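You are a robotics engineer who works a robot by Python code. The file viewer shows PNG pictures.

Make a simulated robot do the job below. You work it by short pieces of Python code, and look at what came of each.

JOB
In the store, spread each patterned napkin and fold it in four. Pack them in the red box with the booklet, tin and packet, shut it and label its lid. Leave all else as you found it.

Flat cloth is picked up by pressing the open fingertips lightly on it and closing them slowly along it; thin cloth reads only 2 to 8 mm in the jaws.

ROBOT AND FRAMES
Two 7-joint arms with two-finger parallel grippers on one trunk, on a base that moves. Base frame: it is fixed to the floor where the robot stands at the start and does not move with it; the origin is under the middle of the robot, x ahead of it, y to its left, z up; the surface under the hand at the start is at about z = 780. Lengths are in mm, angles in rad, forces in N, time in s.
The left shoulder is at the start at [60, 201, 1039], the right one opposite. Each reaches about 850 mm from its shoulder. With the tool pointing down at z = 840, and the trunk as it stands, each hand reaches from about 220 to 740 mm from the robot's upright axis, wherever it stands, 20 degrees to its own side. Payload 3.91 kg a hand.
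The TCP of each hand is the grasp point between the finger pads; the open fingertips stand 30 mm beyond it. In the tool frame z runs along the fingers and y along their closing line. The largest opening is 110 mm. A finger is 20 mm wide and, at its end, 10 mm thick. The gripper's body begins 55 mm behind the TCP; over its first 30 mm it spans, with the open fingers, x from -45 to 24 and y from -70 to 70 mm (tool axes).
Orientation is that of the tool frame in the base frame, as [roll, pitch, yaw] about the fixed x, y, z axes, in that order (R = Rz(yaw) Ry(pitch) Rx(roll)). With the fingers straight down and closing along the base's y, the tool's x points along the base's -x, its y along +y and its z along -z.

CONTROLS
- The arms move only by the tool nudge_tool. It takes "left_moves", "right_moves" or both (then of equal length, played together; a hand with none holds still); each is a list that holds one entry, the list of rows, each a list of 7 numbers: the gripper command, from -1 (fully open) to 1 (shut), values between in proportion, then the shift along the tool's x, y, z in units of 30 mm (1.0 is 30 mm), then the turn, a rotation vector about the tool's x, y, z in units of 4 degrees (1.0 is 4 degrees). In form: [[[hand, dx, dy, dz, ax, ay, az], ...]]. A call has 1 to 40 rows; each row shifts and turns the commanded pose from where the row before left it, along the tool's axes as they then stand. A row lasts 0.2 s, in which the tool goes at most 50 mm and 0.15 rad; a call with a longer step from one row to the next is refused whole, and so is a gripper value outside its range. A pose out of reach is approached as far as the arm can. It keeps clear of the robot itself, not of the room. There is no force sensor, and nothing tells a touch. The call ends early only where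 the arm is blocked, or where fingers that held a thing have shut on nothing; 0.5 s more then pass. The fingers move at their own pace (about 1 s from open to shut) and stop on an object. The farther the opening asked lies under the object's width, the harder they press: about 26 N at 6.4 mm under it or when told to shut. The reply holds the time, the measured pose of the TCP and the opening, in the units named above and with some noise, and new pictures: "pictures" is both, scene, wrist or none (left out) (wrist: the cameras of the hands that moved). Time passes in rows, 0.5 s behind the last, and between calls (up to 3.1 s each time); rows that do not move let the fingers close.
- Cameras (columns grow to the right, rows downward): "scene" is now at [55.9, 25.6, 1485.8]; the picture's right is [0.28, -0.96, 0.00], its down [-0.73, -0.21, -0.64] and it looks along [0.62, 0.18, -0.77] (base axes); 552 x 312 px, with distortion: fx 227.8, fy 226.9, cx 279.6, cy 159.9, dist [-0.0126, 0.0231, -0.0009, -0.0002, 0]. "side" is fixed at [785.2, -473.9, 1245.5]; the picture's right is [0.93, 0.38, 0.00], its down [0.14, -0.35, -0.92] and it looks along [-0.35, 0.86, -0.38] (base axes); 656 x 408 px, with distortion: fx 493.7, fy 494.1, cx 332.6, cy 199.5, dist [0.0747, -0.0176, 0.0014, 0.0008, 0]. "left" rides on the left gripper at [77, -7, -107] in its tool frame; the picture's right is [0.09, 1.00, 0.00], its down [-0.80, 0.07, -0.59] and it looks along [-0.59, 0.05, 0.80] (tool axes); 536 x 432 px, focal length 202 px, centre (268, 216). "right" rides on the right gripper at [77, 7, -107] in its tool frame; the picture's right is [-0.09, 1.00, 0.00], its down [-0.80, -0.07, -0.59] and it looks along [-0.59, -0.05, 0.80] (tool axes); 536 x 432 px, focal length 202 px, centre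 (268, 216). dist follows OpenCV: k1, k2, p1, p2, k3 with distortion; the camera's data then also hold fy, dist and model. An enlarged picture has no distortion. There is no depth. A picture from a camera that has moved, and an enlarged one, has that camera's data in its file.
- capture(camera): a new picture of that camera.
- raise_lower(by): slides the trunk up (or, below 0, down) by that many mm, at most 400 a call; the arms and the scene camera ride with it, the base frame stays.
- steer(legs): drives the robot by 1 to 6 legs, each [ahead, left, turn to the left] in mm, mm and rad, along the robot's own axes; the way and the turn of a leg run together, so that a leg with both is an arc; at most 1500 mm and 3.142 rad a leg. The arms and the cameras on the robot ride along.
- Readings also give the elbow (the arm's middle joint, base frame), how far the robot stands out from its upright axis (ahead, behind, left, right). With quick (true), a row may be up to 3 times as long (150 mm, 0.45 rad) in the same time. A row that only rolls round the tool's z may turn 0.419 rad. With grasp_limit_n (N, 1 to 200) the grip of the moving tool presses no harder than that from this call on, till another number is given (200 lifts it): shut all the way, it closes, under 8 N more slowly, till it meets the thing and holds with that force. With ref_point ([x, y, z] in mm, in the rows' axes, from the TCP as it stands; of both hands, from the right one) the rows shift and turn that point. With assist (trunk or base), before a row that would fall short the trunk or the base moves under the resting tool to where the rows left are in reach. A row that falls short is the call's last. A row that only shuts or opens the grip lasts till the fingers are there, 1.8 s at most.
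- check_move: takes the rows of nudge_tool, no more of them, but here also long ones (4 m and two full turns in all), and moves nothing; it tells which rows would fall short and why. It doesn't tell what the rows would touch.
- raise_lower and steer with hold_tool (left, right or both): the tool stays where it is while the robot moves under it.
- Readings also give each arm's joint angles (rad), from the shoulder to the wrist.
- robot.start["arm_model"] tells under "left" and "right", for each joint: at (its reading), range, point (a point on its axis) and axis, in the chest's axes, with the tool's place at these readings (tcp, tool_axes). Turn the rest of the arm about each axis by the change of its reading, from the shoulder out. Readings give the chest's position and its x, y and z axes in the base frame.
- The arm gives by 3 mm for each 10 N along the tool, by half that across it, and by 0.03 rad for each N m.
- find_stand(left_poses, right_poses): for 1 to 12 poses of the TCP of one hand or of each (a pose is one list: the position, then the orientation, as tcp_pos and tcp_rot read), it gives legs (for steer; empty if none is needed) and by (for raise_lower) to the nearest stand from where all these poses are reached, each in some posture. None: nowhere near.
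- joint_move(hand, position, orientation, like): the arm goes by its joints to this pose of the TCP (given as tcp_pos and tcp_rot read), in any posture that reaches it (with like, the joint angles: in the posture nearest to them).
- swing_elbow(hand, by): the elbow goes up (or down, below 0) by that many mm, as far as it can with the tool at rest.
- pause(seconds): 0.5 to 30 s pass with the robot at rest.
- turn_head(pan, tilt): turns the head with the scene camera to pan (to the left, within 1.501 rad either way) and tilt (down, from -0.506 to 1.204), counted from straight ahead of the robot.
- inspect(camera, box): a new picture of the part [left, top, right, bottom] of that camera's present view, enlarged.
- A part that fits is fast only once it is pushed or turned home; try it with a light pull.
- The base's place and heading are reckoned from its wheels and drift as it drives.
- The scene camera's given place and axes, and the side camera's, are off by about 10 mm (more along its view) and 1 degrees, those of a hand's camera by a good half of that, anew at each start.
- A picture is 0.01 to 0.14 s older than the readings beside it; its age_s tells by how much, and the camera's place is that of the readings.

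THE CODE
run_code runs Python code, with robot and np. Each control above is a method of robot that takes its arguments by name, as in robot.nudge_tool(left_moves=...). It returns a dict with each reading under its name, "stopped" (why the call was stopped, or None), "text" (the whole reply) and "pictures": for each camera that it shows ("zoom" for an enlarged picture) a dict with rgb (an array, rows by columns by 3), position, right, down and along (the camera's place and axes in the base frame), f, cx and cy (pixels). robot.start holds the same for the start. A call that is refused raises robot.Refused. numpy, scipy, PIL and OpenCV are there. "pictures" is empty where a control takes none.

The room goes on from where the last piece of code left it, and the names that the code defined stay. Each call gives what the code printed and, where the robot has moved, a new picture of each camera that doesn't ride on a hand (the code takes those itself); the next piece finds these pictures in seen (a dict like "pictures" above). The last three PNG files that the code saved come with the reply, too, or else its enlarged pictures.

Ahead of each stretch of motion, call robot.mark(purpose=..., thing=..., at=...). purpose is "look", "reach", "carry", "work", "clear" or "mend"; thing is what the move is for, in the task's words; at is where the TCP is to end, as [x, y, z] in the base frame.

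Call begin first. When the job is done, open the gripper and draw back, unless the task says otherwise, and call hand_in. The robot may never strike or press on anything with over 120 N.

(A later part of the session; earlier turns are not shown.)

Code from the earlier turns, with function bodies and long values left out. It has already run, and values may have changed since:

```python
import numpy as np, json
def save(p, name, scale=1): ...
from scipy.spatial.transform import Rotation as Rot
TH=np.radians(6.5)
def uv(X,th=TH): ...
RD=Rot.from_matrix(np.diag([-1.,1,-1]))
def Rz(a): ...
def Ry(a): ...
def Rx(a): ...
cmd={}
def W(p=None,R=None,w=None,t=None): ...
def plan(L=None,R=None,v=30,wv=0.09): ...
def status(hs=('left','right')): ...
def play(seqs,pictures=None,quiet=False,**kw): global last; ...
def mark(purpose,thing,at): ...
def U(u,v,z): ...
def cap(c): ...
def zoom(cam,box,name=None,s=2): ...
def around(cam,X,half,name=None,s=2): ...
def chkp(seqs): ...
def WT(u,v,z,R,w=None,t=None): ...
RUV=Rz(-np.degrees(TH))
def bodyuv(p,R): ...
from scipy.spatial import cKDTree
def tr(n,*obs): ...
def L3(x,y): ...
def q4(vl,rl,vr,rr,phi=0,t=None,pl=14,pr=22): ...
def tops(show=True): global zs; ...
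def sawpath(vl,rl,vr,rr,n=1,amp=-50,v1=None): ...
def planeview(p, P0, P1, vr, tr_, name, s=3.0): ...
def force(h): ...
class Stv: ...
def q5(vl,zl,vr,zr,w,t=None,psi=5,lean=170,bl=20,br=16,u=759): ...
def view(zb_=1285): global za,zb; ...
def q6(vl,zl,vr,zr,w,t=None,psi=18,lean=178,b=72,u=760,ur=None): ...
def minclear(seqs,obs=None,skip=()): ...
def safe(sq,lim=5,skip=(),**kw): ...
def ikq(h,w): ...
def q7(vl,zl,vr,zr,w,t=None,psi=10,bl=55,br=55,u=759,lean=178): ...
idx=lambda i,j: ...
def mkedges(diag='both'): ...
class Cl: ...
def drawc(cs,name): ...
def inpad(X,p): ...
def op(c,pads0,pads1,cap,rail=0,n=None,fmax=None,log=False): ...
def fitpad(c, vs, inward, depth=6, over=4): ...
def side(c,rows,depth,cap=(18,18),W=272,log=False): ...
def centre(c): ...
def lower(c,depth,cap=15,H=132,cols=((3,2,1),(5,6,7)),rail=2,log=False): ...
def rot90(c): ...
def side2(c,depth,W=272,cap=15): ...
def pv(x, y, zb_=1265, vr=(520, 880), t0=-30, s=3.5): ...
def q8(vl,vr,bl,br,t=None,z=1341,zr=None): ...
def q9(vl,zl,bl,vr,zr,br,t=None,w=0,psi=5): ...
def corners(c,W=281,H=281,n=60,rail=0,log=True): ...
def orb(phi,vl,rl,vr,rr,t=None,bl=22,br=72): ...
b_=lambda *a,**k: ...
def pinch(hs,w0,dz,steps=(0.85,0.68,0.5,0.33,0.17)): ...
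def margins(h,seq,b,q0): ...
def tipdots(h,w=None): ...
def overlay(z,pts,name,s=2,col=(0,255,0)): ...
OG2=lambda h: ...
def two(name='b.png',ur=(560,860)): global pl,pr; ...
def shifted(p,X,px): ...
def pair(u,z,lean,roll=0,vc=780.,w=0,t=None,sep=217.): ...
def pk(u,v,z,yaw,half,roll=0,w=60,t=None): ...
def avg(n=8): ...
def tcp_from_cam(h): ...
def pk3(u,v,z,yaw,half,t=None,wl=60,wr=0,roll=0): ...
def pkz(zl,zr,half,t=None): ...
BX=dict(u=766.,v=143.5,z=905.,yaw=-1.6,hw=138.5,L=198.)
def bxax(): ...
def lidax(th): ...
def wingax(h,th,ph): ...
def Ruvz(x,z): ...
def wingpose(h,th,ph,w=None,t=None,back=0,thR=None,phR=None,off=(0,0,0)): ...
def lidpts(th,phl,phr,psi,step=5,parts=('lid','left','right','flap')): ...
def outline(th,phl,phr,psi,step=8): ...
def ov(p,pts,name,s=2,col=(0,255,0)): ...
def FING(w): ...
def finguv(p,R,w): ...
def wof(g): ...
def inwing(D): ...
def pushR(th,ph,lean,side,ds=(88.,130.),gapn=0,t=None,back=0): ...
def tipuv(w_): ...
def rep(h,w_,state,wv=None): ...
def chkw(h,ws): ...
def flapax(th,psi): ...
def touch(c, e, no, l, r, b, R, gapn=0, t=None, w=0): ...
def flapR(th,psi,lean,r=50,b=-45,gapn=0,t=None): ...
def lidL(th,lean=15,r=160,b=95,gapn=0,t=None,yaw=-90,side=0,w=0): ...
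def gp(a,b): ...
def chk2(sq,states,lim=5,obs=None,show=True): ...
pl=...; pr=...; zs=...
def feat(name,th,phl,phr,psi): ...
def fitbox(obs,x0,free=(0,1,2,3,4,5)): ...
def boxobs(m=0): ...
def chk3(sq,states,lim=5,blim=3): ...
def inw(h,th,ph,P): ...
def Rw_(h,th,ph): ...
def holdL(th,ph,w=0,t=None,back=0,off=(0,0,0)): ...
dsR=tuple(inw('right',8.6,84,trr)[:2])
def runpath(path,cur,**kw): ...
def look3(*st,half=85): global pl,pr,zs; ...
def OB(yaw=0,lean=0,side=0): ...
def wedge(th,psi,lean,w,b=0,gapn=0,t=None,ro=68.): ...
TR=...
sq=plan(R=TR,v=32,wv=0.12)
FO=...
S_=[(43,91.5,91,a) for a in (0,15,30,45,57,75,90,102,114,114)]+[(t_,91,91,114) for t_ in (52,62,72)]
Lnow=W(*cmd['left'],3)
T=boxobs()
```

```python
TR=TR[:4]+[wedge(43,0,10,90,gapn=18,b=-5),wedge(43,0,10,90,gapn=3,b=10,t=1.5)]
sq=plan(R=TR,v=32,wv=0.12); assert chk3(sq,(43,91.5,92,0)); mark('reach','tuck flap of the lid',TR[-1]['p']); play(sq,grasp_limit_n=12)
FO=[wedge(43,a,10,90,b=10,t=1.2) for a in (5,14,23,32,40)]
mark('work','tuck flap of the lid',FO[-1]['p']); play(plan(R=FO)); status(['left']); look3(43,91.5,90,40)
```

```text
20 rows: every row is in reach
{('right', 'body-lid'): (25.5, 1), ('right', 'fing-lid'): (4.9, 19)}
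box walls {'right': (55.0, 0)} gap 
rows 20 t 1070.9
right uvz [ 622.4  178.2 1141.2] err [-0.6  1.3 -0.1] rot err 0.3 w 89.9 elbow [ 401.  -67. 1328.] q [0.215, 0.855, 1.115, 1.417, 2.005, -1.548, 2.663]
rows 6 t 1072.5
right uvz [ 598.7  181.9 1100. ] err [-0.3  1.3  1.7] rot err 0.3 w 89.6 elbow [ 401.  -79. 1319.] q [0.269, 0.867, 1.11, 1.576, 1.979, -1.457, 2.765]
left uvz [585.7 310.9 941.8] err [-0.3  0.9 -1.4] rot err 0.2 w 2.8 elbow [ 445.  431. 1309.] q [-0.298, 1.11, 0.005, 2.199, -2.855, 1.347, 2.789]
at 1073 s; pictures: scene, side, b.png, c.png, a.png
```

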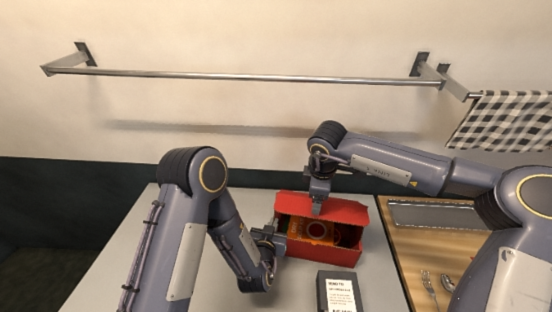

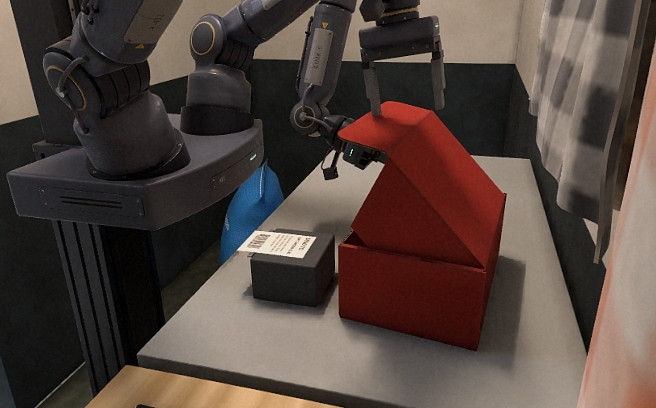

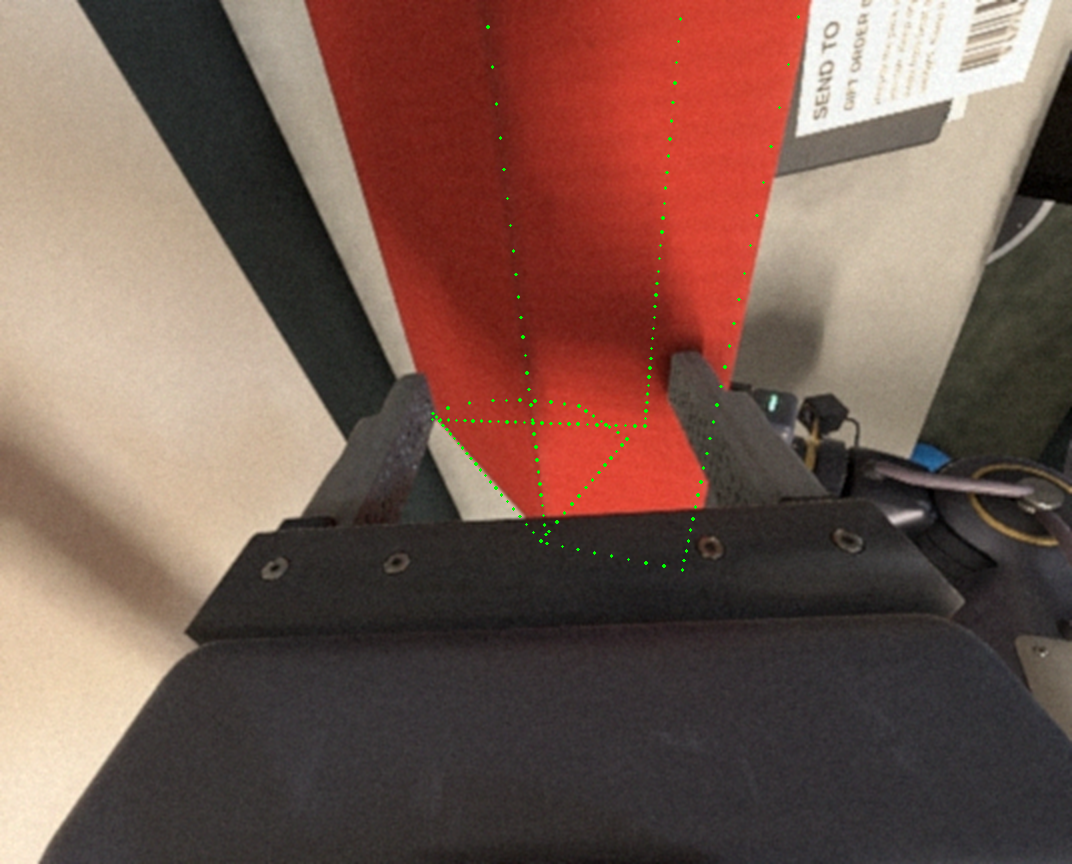

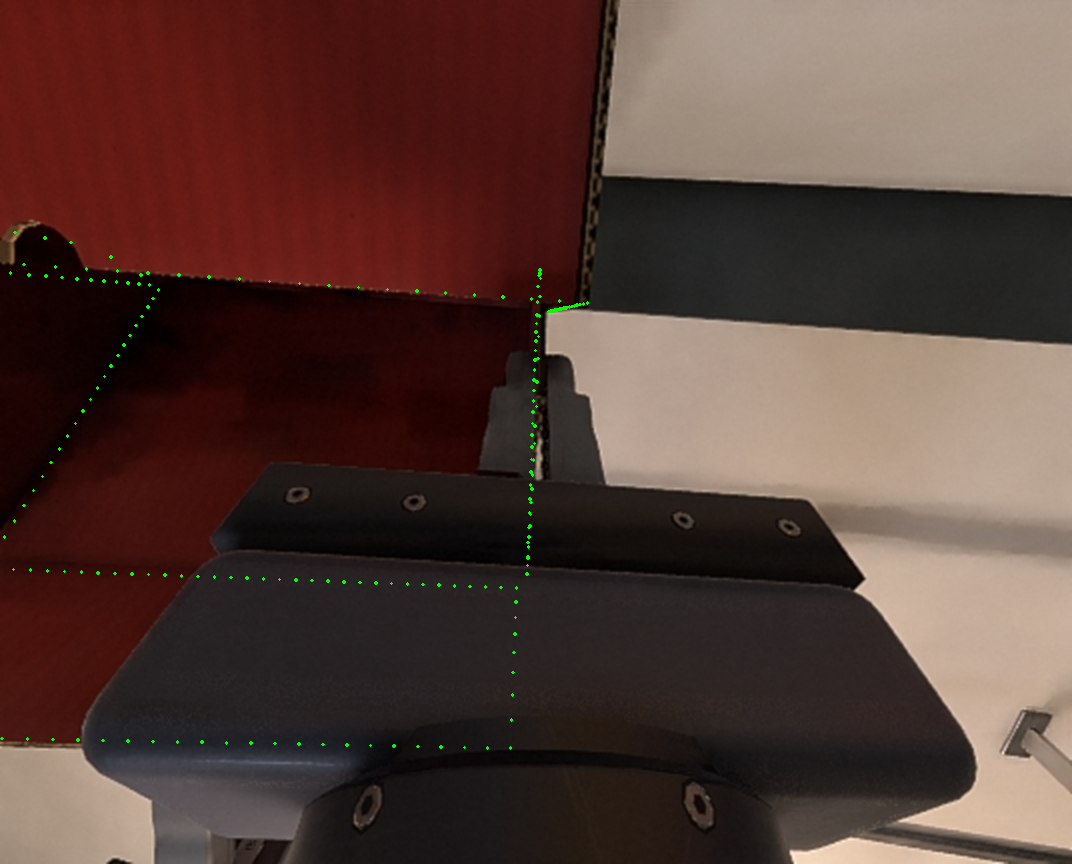

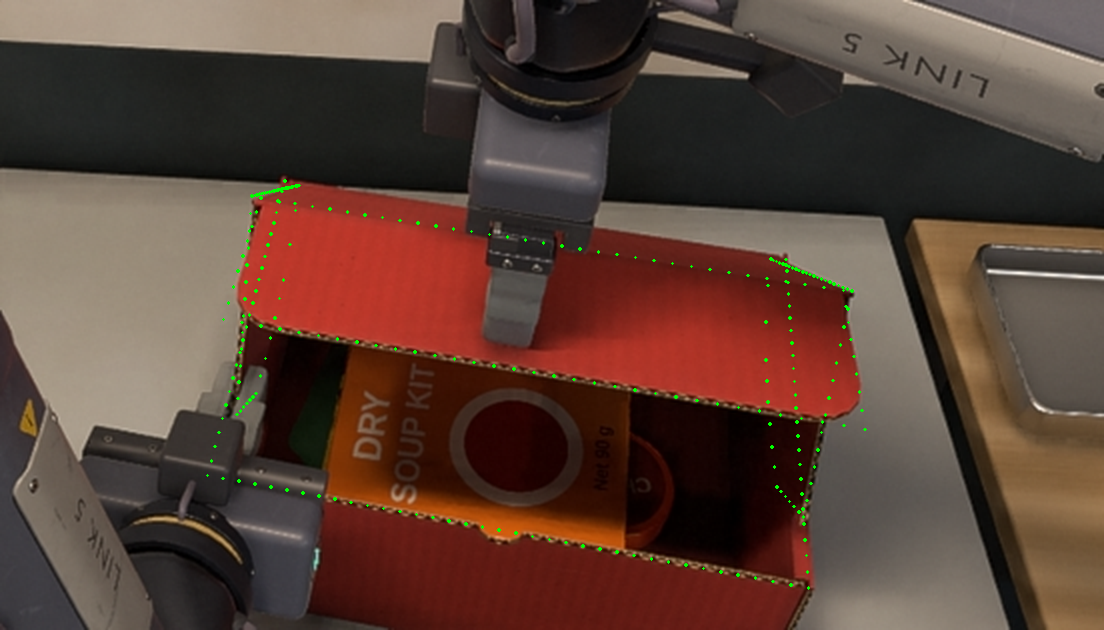

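```python
FO=[wedge(43,a,10,w_,b=b_,t=1.2) for a,w_,b_ in ((50,90,10),(60,90,10),(70,88,10),(80,85,10),(90,80,10),(99,74,10),(107,69,10),(114,65,10))]+[wedge(43,114,10,65,b=10,t=2)]
mark('work','tuck flap of the lid',FO[-1]['p']); sq=plan(R=FO); 
if 'every row' in chkp(sq):
    play(sq,grasp_limit_n=20); status(['left']); look3(43,91.5,90,114)
```

```text
12 rows: every row is in reach
rows 12 t 1075.0
right uvz [ 619.2  179.1 1035.3] err [-0.8  1.7  3.5] rot err 0.3 w 63.8 elbow [ 421.  -78. 1288.] q [0.286, 0.979, 1.026, 1.588, 1.861, -1.344, 2.786]
left uvz [586.4 310.7 942. ] err [ 0.5  0.7 -1.2] rot err 0.3 w 2.8 elbow [ 445.  430. 1309.] q [-0.298, 1.112, 0.005, 2.196, -2.852, 1.347, 2.789]
at 1075 s; pictures: scene, side, b.png, c.png, a.png
```

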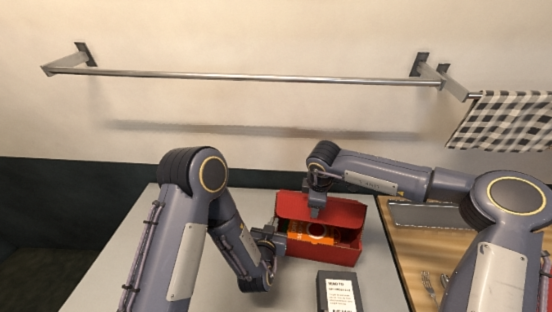

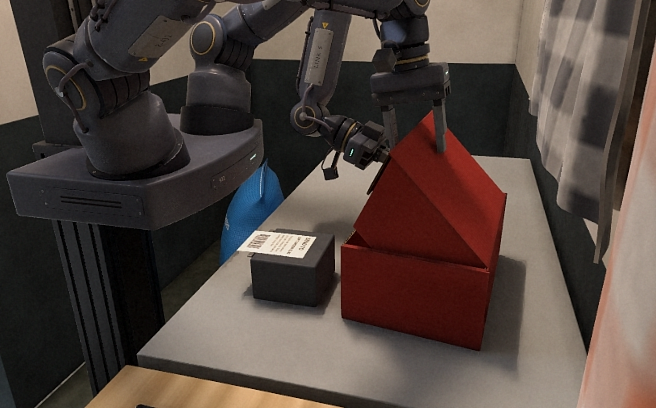

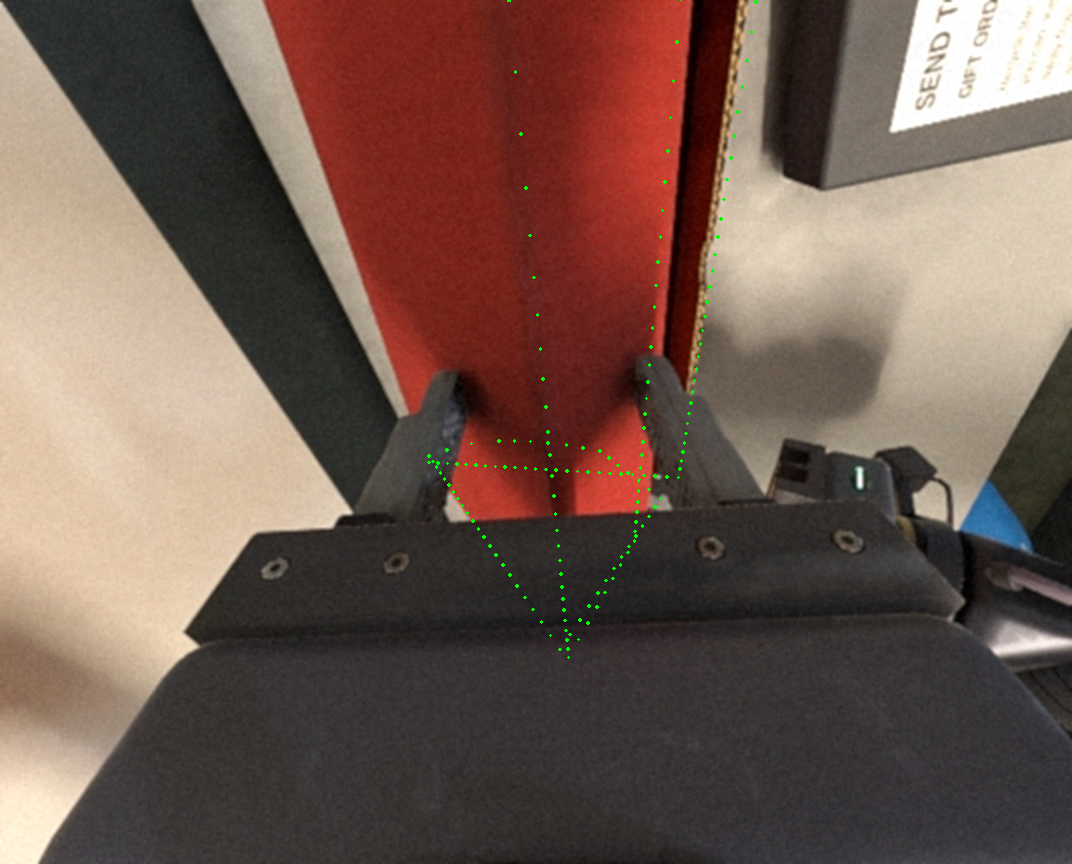

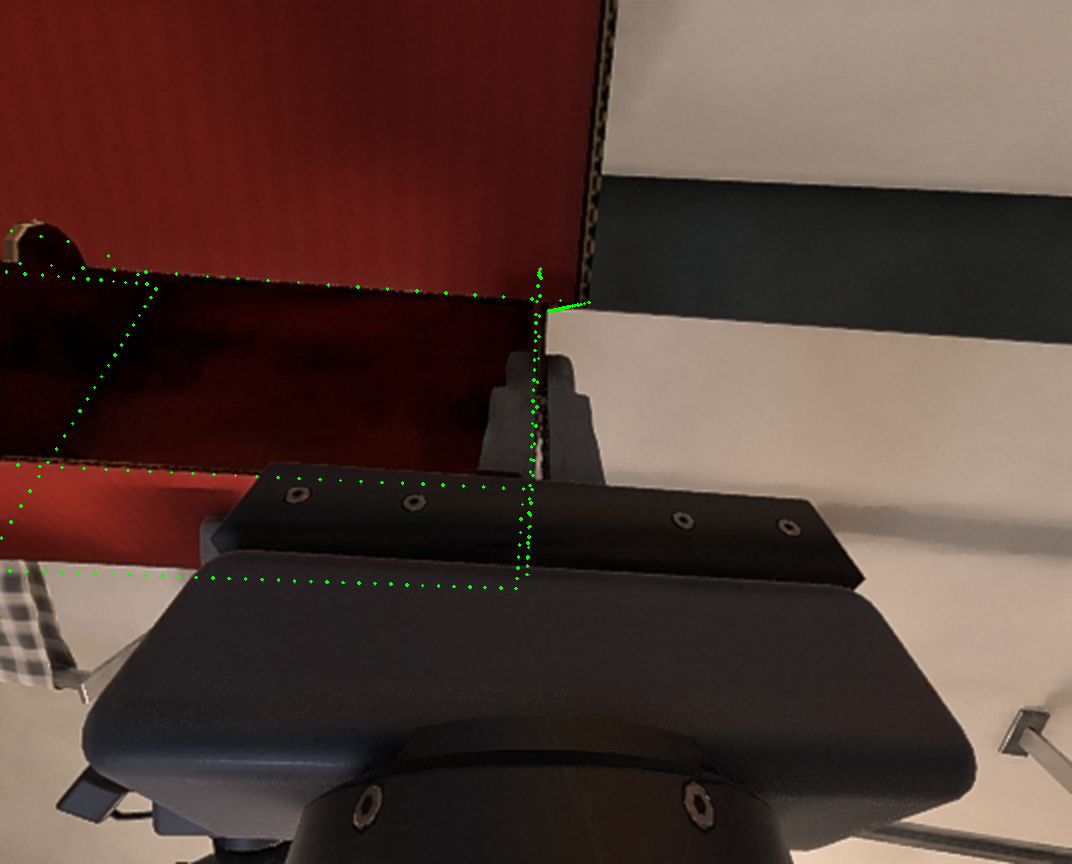

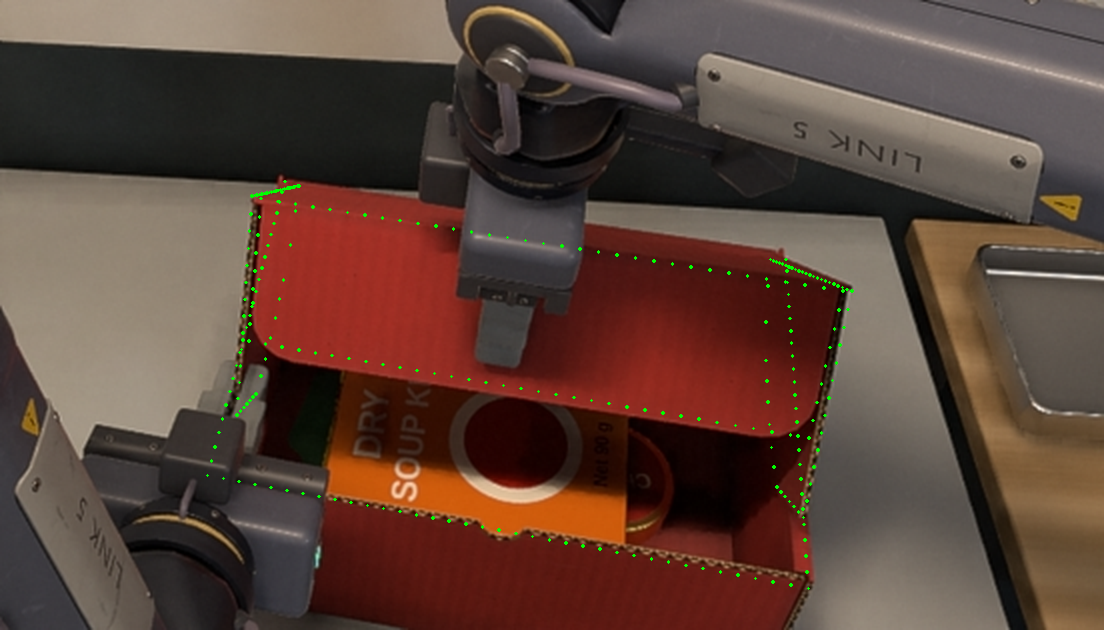

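```python
obs=[(zs,'frontR',809,575),(zs,'wrootR',849,290),(zs,'wrootL',254,200),(zs,'backR',783,251),(zs,'backL',280,179),(pl,'frontL',589,303)]
x=fitbox(obs,[754,150,-7.5,43,91,90],free=(0,1,2,3))
BX.update(u=x[0],v=x[1],yaw=x[2]); TH_=x[3]; look3(TH_,91,90,108)
```

```text
u v yaw th phl phr [754.1 147.9  -8.2  44.2  91.   90. ]
[('frontR', np.float64(0.9)), ('wrootR', np.float64(0.5)), ('wrootL', np.float64(1.5)), ('backR', np.float64(1.0)), ('backL', np.float64(1.3)), ('frontL', np.float64(1.4))]
at 1075 s; pictures: b.png, c.png, a.png
```

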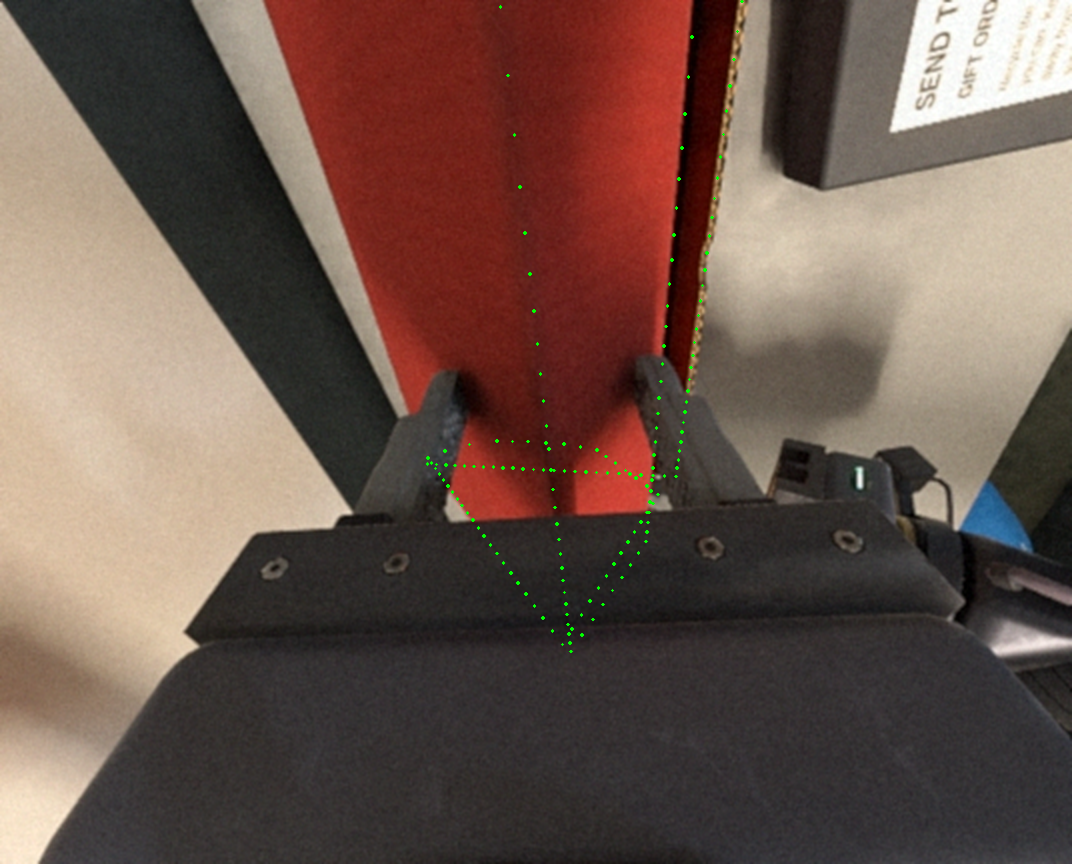

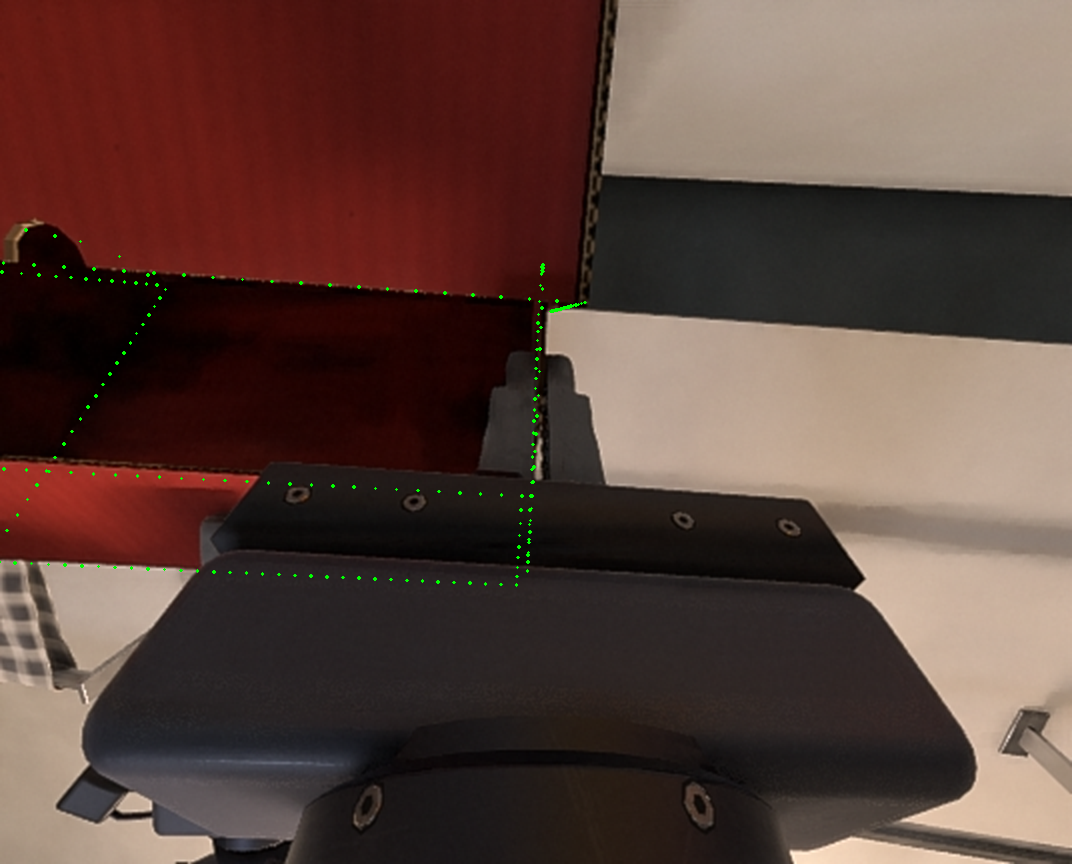

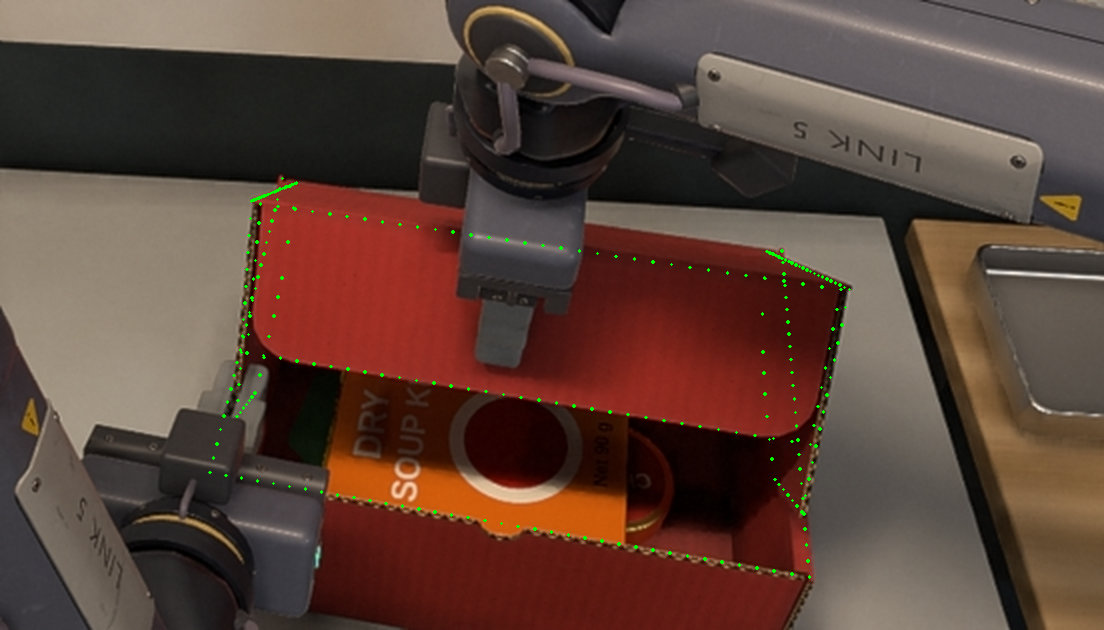

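```python
p0,R0=cmd['left']; zl_=R0.apply([0,0,1.])
def BP(fw,b,z): o,f,l,up=bxax(); P=o+fw*f+b*l; P[2]=z; return P
Ls=[W(p0,R0,20,t=3),W(p0-40*zl_+U(0,6,8),R0,20),WT(*BP(185,175,975),OB(-12,55,-8),20),WT(*BP(165,200,1005),OB(-45,32,-14),10)]
pR,RR=cmd['right']; Rs=[W(pR,RR,60.5,t=1)]+[W(pR,RR,60.5)]*3
sq=plan(Ls,Rs,v=28,wv=0.11); ok=chk3(sq,(44.5,90,90,112))
mark('clear','wings of the lid',Ls[-1]['p'])
if ok:
    play(sq); look3(45,90,90,114)
```

```text
13 rows: every row is in reach
{('left', 'fing-lid'): (1.1, 0), ('right', 'fing-lid'): (0.8, 2)}
box walls {'left': (17.8, 0), 'right': (92.4, 0)} gap 88.0
rows 13 t 1078.7
left uvz [ 603.8  378.4 1029. ] err [-0.7  0.6 -0.7] rot err 0.1 w 9.5 elbow [ 307.  488. 1438.] q [-0.487, 0.532, -0.436, 2.004, -2.421, -0.169, 1.676]
right uvz [ 619.3  179.1 1033. ] err [-0.6  1.8  1.2] rot err 0.4 w 60.8 elbow [ 422.  -79. 1286.] q [0.29, 0.983, 1.025, 1.587, 1.862, -1.342, 2.779]
at 1079 s; pictures: scene, side, b.png, c.png, a.png
```

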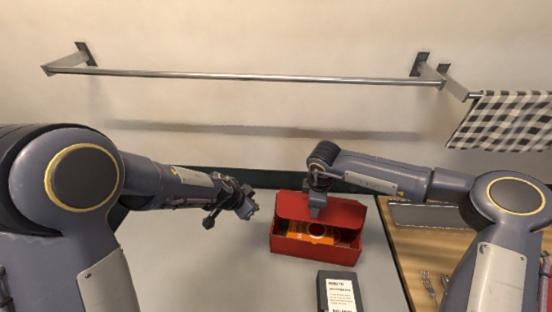

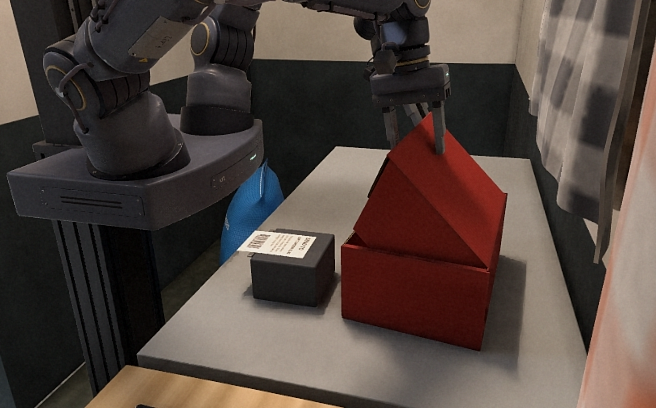

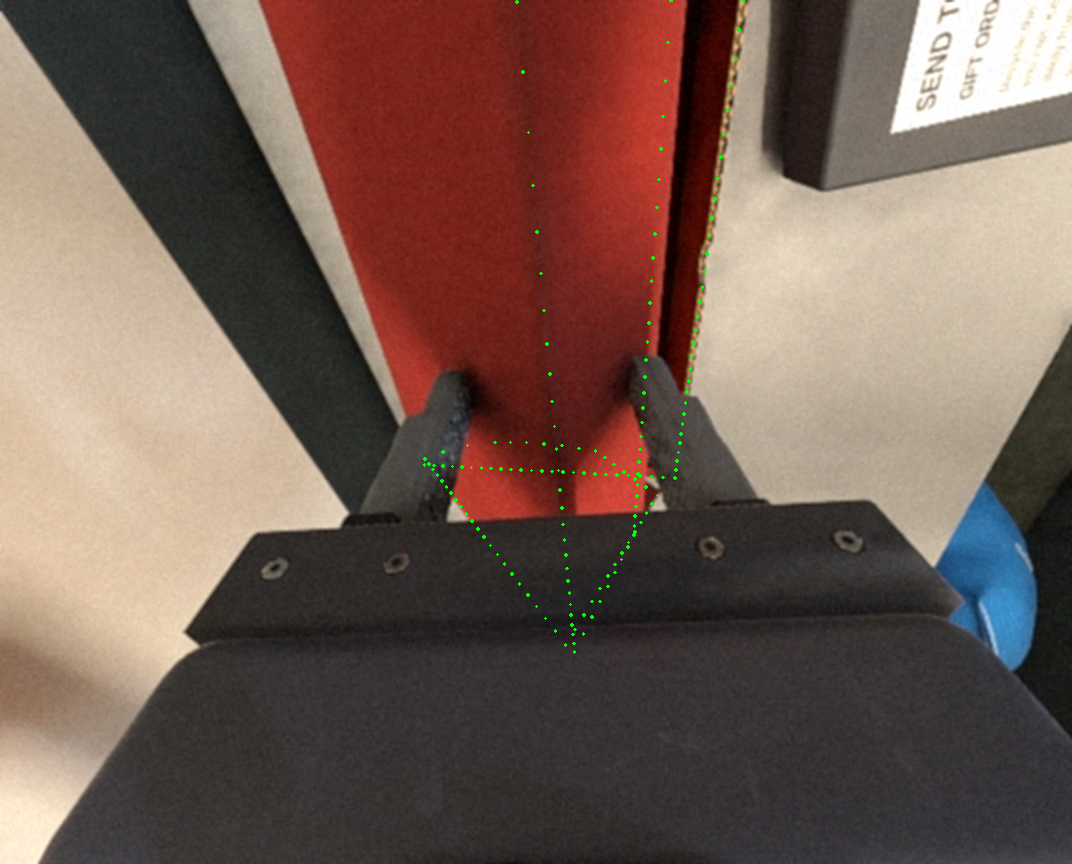

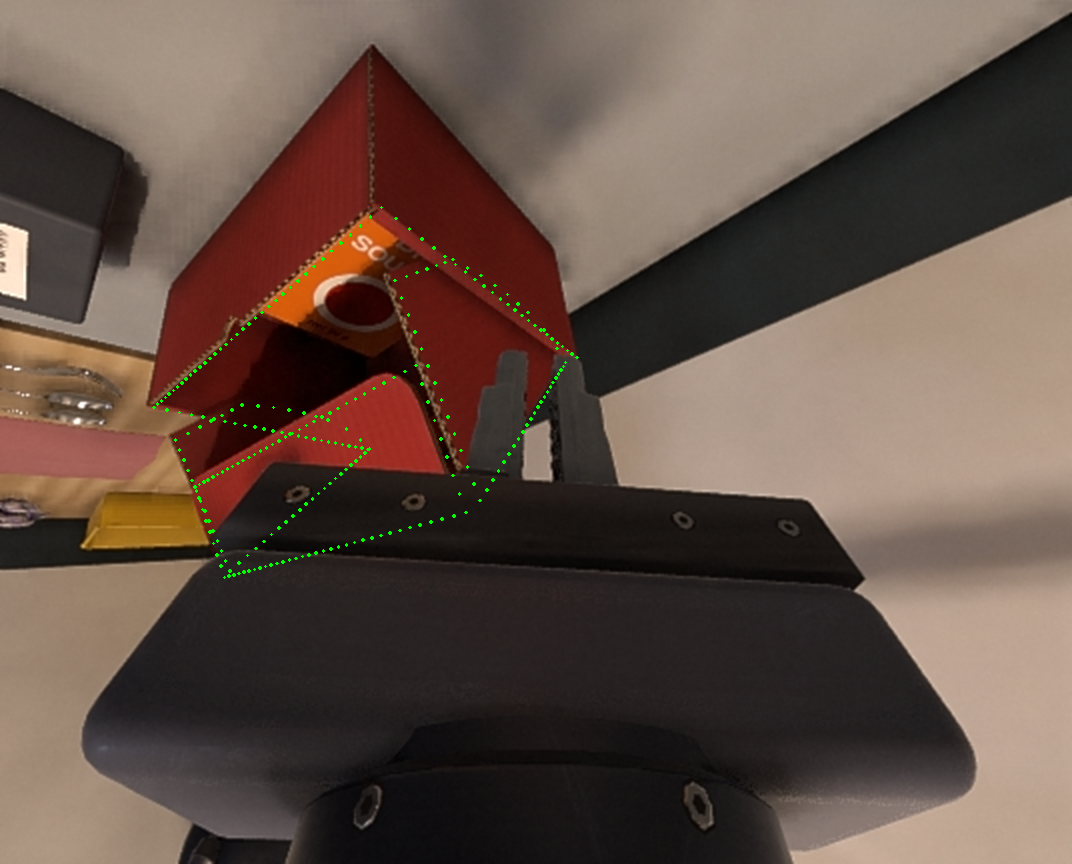

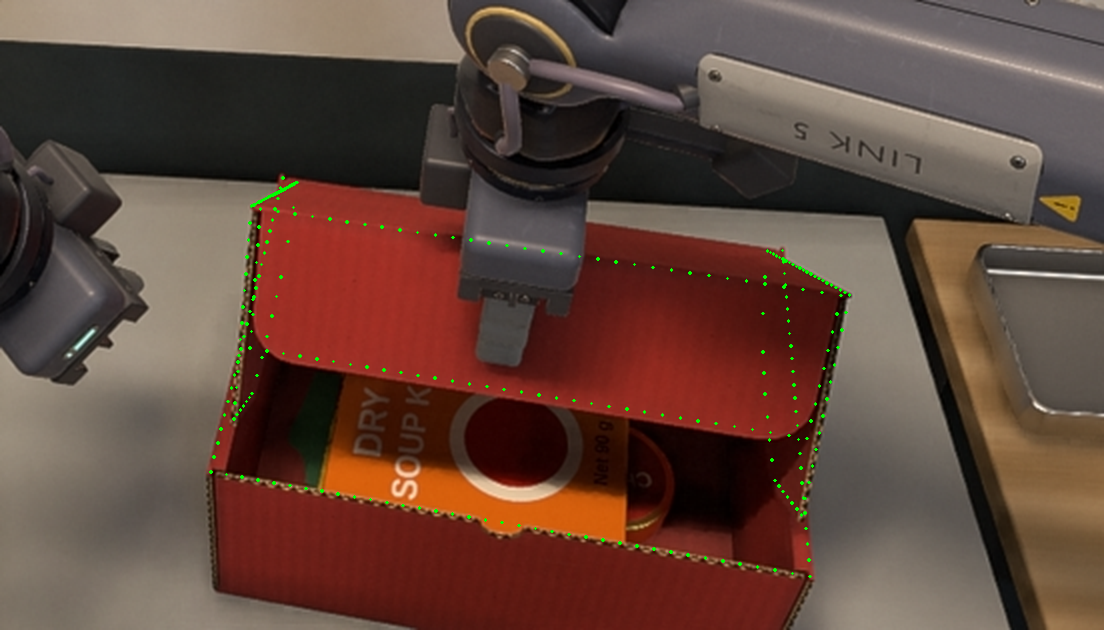

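```python
R0_=(uv(cmd['right'][0]),RUV*cmd['right'][1],45.)
def swingR(th,w=60.5,t=None,off=(0,0,0)):
    p0,R0,t0=R0_; o,f,l,up=bxax(); M=Rot.from_rotvec(-l*np.radians(th-t0)); return W(U(*(o+M.apply(p0-o)+np.array(off))),RUV.inv()*M*R0,w,t)
def lidL(th,lean=15,r=150,b=110,gapn=0,t=None,yaw=-80,side=-14,w=0):
    o,s,n,l=lidax(th); return touch(o,s,-n,l,r,b,OB(yaw,lean,side),gapn,t,w)
print(tipuv(swingR(45)),tipuv(swingR(66)),tipuv(swingR(72)))
ths=[50,55.5,61,66]
Rs=[swingR(a,t=1.8) for a in ths]
Ls=[WT(*BP(160,195,1010),OB(-53,28,-14),5),WT(*BP(155,185,1015),OB(-61,25,-14),0),WT(*BP(150,160,1012),OB(-69,21,-14),0),lidL(66,17,gapn=22,b=125,yaw=-76)]
sq=plan(Ls,Rs,v=28,wv=0.11); N=len(sq['left']); st=[(float(np.interp(x,range(5),[45]+ths)),90,90,112) for x in np.linspace(0,4,N+1)[1:]]
ok=chk3(sq,st); 
for a in (70,72,73,74): w_=swingR(a); print(a,boxobs().query(finguv(w_['p'],w_['R'],60.5))[0].min().round(1), gp(lidL(a),w_))
mark('work','lid of the red box',Rs[-1]['p'])
if ok:
    play(sq); look3(66,90,90,112)
```

```text
[ 625.   176.5 1002.2] [598.7 180.3 948.4] [594.9 180.9 931.6]
8 rows: every row is in reach
{('left', 'fing-lid'): (18.8, 6), ('right', 'fing-lid'): (0.9, 6)}
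box walls {'left': (81.0, 7), 'right': (22.3, 7)} gap 47.0
70 9.1 37
72 3.0 37
73 1.1 37
74 1.1 37
STOPPED stopped in row 7 (right hand): the held thing left the tool; the commanded pose is now the measured one
left uvz [ 623.3  330.8 1036.2] err [-26.4  34.5  17.2] rot err 6.7 w 0.0 elbow [ 320.  400. 1426.] q [-0.766, 0.742, -0.738, 1.747, -2.482, -0.576, 1.496]
right uvz [586.9 184.1 984.2] err [ 3.5  1.5 10. ] rot err 4.7 w 60.2 elbow [ 335.  102. 1420.] q [-0.639, 0.735, -0.319, 1.937, 2.122, -0.386, 2.998]
at 1081 s; pictures: scene, side, b.png, c.png, a.png
```

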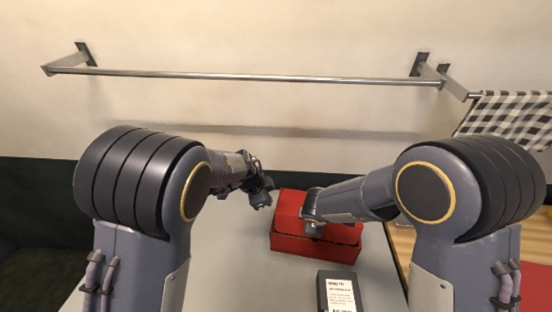

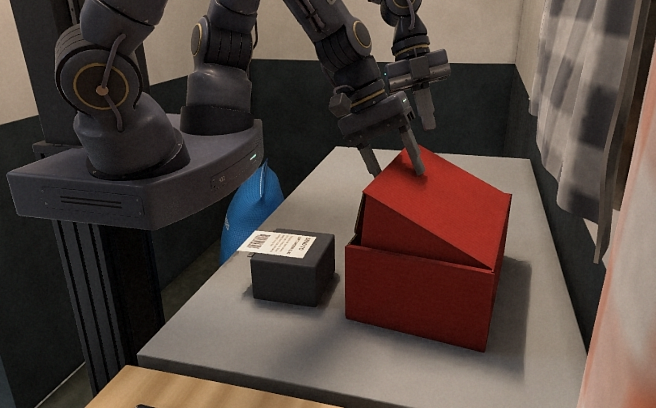

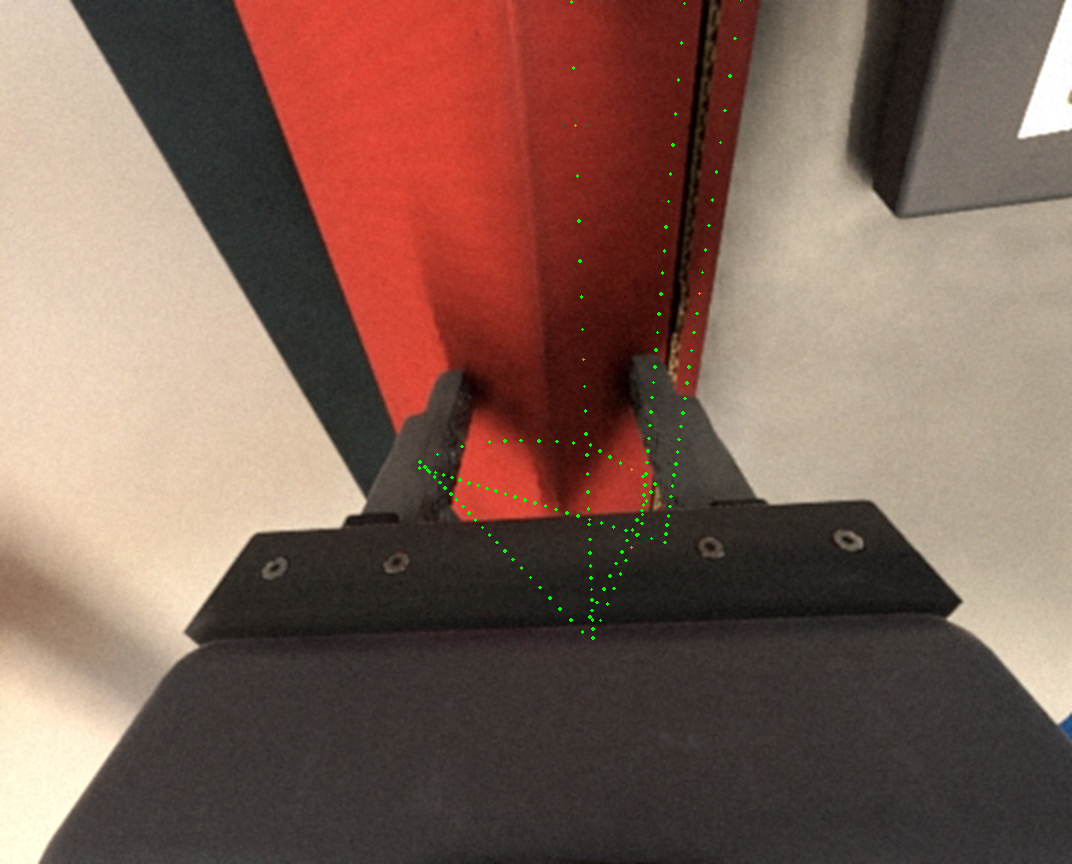

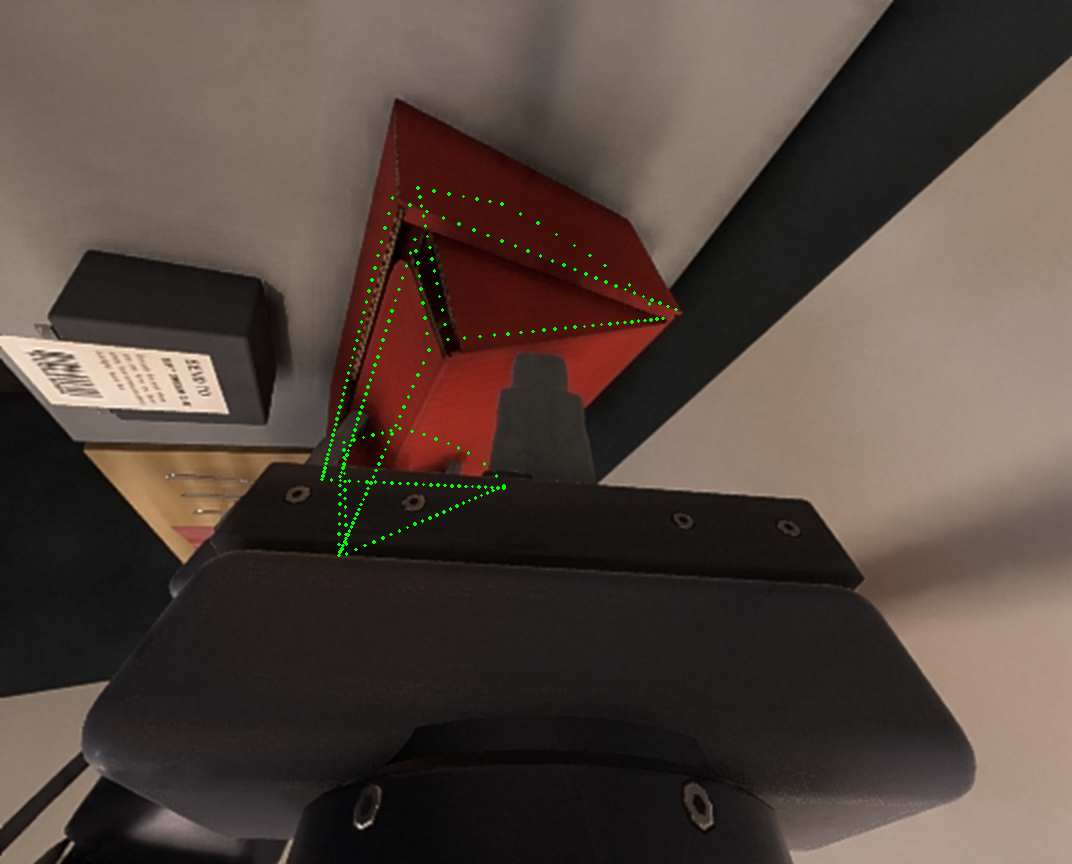

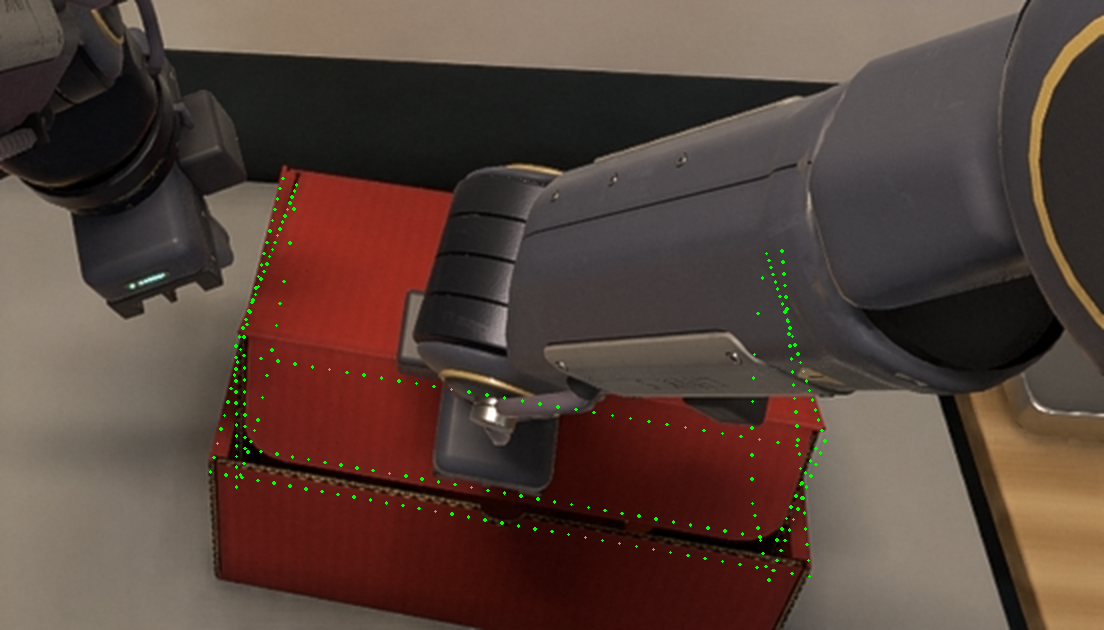

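```python
obs=[(zs,'frontR',809,560),(zs,'frontL',213,457),(zs,'backL',284,167),(zs,'wrootL',241,328),(pl,'frontL',402,203),(pl,'backL',682,312),(pl,'frontbotL',397,99),(pl,'wrootL',455,352)]
x=fitbox(obs,[760,148,-8,63,91,90],free=(0,1,2,3))
BX.update(u=x[0],v=x[1],yaw=x[2]); TH_=x[3]
X=outline(TH_,90,90,109); z1=zoom('left',[130,60,290,189]); ov(z1,X,'c.png'); z2=zoom('right',[220,0,460,193]); ov(z2,X,'b.png'); z3=around('side',U(590,30,935),45); save(z3,'a.png',2)
status()
```

```text
u v yaw th phl phr [761.  147.3  -7.8  64.8  91.   90. ]
[('frontR', np.float64(0.9)), ('frontL', np.float64(2.9)), ('backL', np.float64(2.4)), ('wrootL', np.float64(0.5)), ('frontL', np.float64(1.2)), ('backL', np.float64(1.3)), ('frontbotL', np.float64(1.0)), ('wrootL', np.float64(4.2))]
left uvz [ 623.3  330.8 1036.2] err [0. 0. 0.] rot err 0.0 w 0.0 elbow [ 320.  400. 1426.] q [-0.766, 0.742, -0.738, 1.747, -2.482, -0.576, 1.496]
right uvz [586.9 184.1 984.2] err [0. 0. 0.] rot err 0.0 w 60.2 elbow [ 335.  102. 1420.] q [-0.639, 0.735, -0.319, 1.937, 2.122, -0.386, 2.998]
at 1081 s; pictures: c.png, b.png, a.png
```

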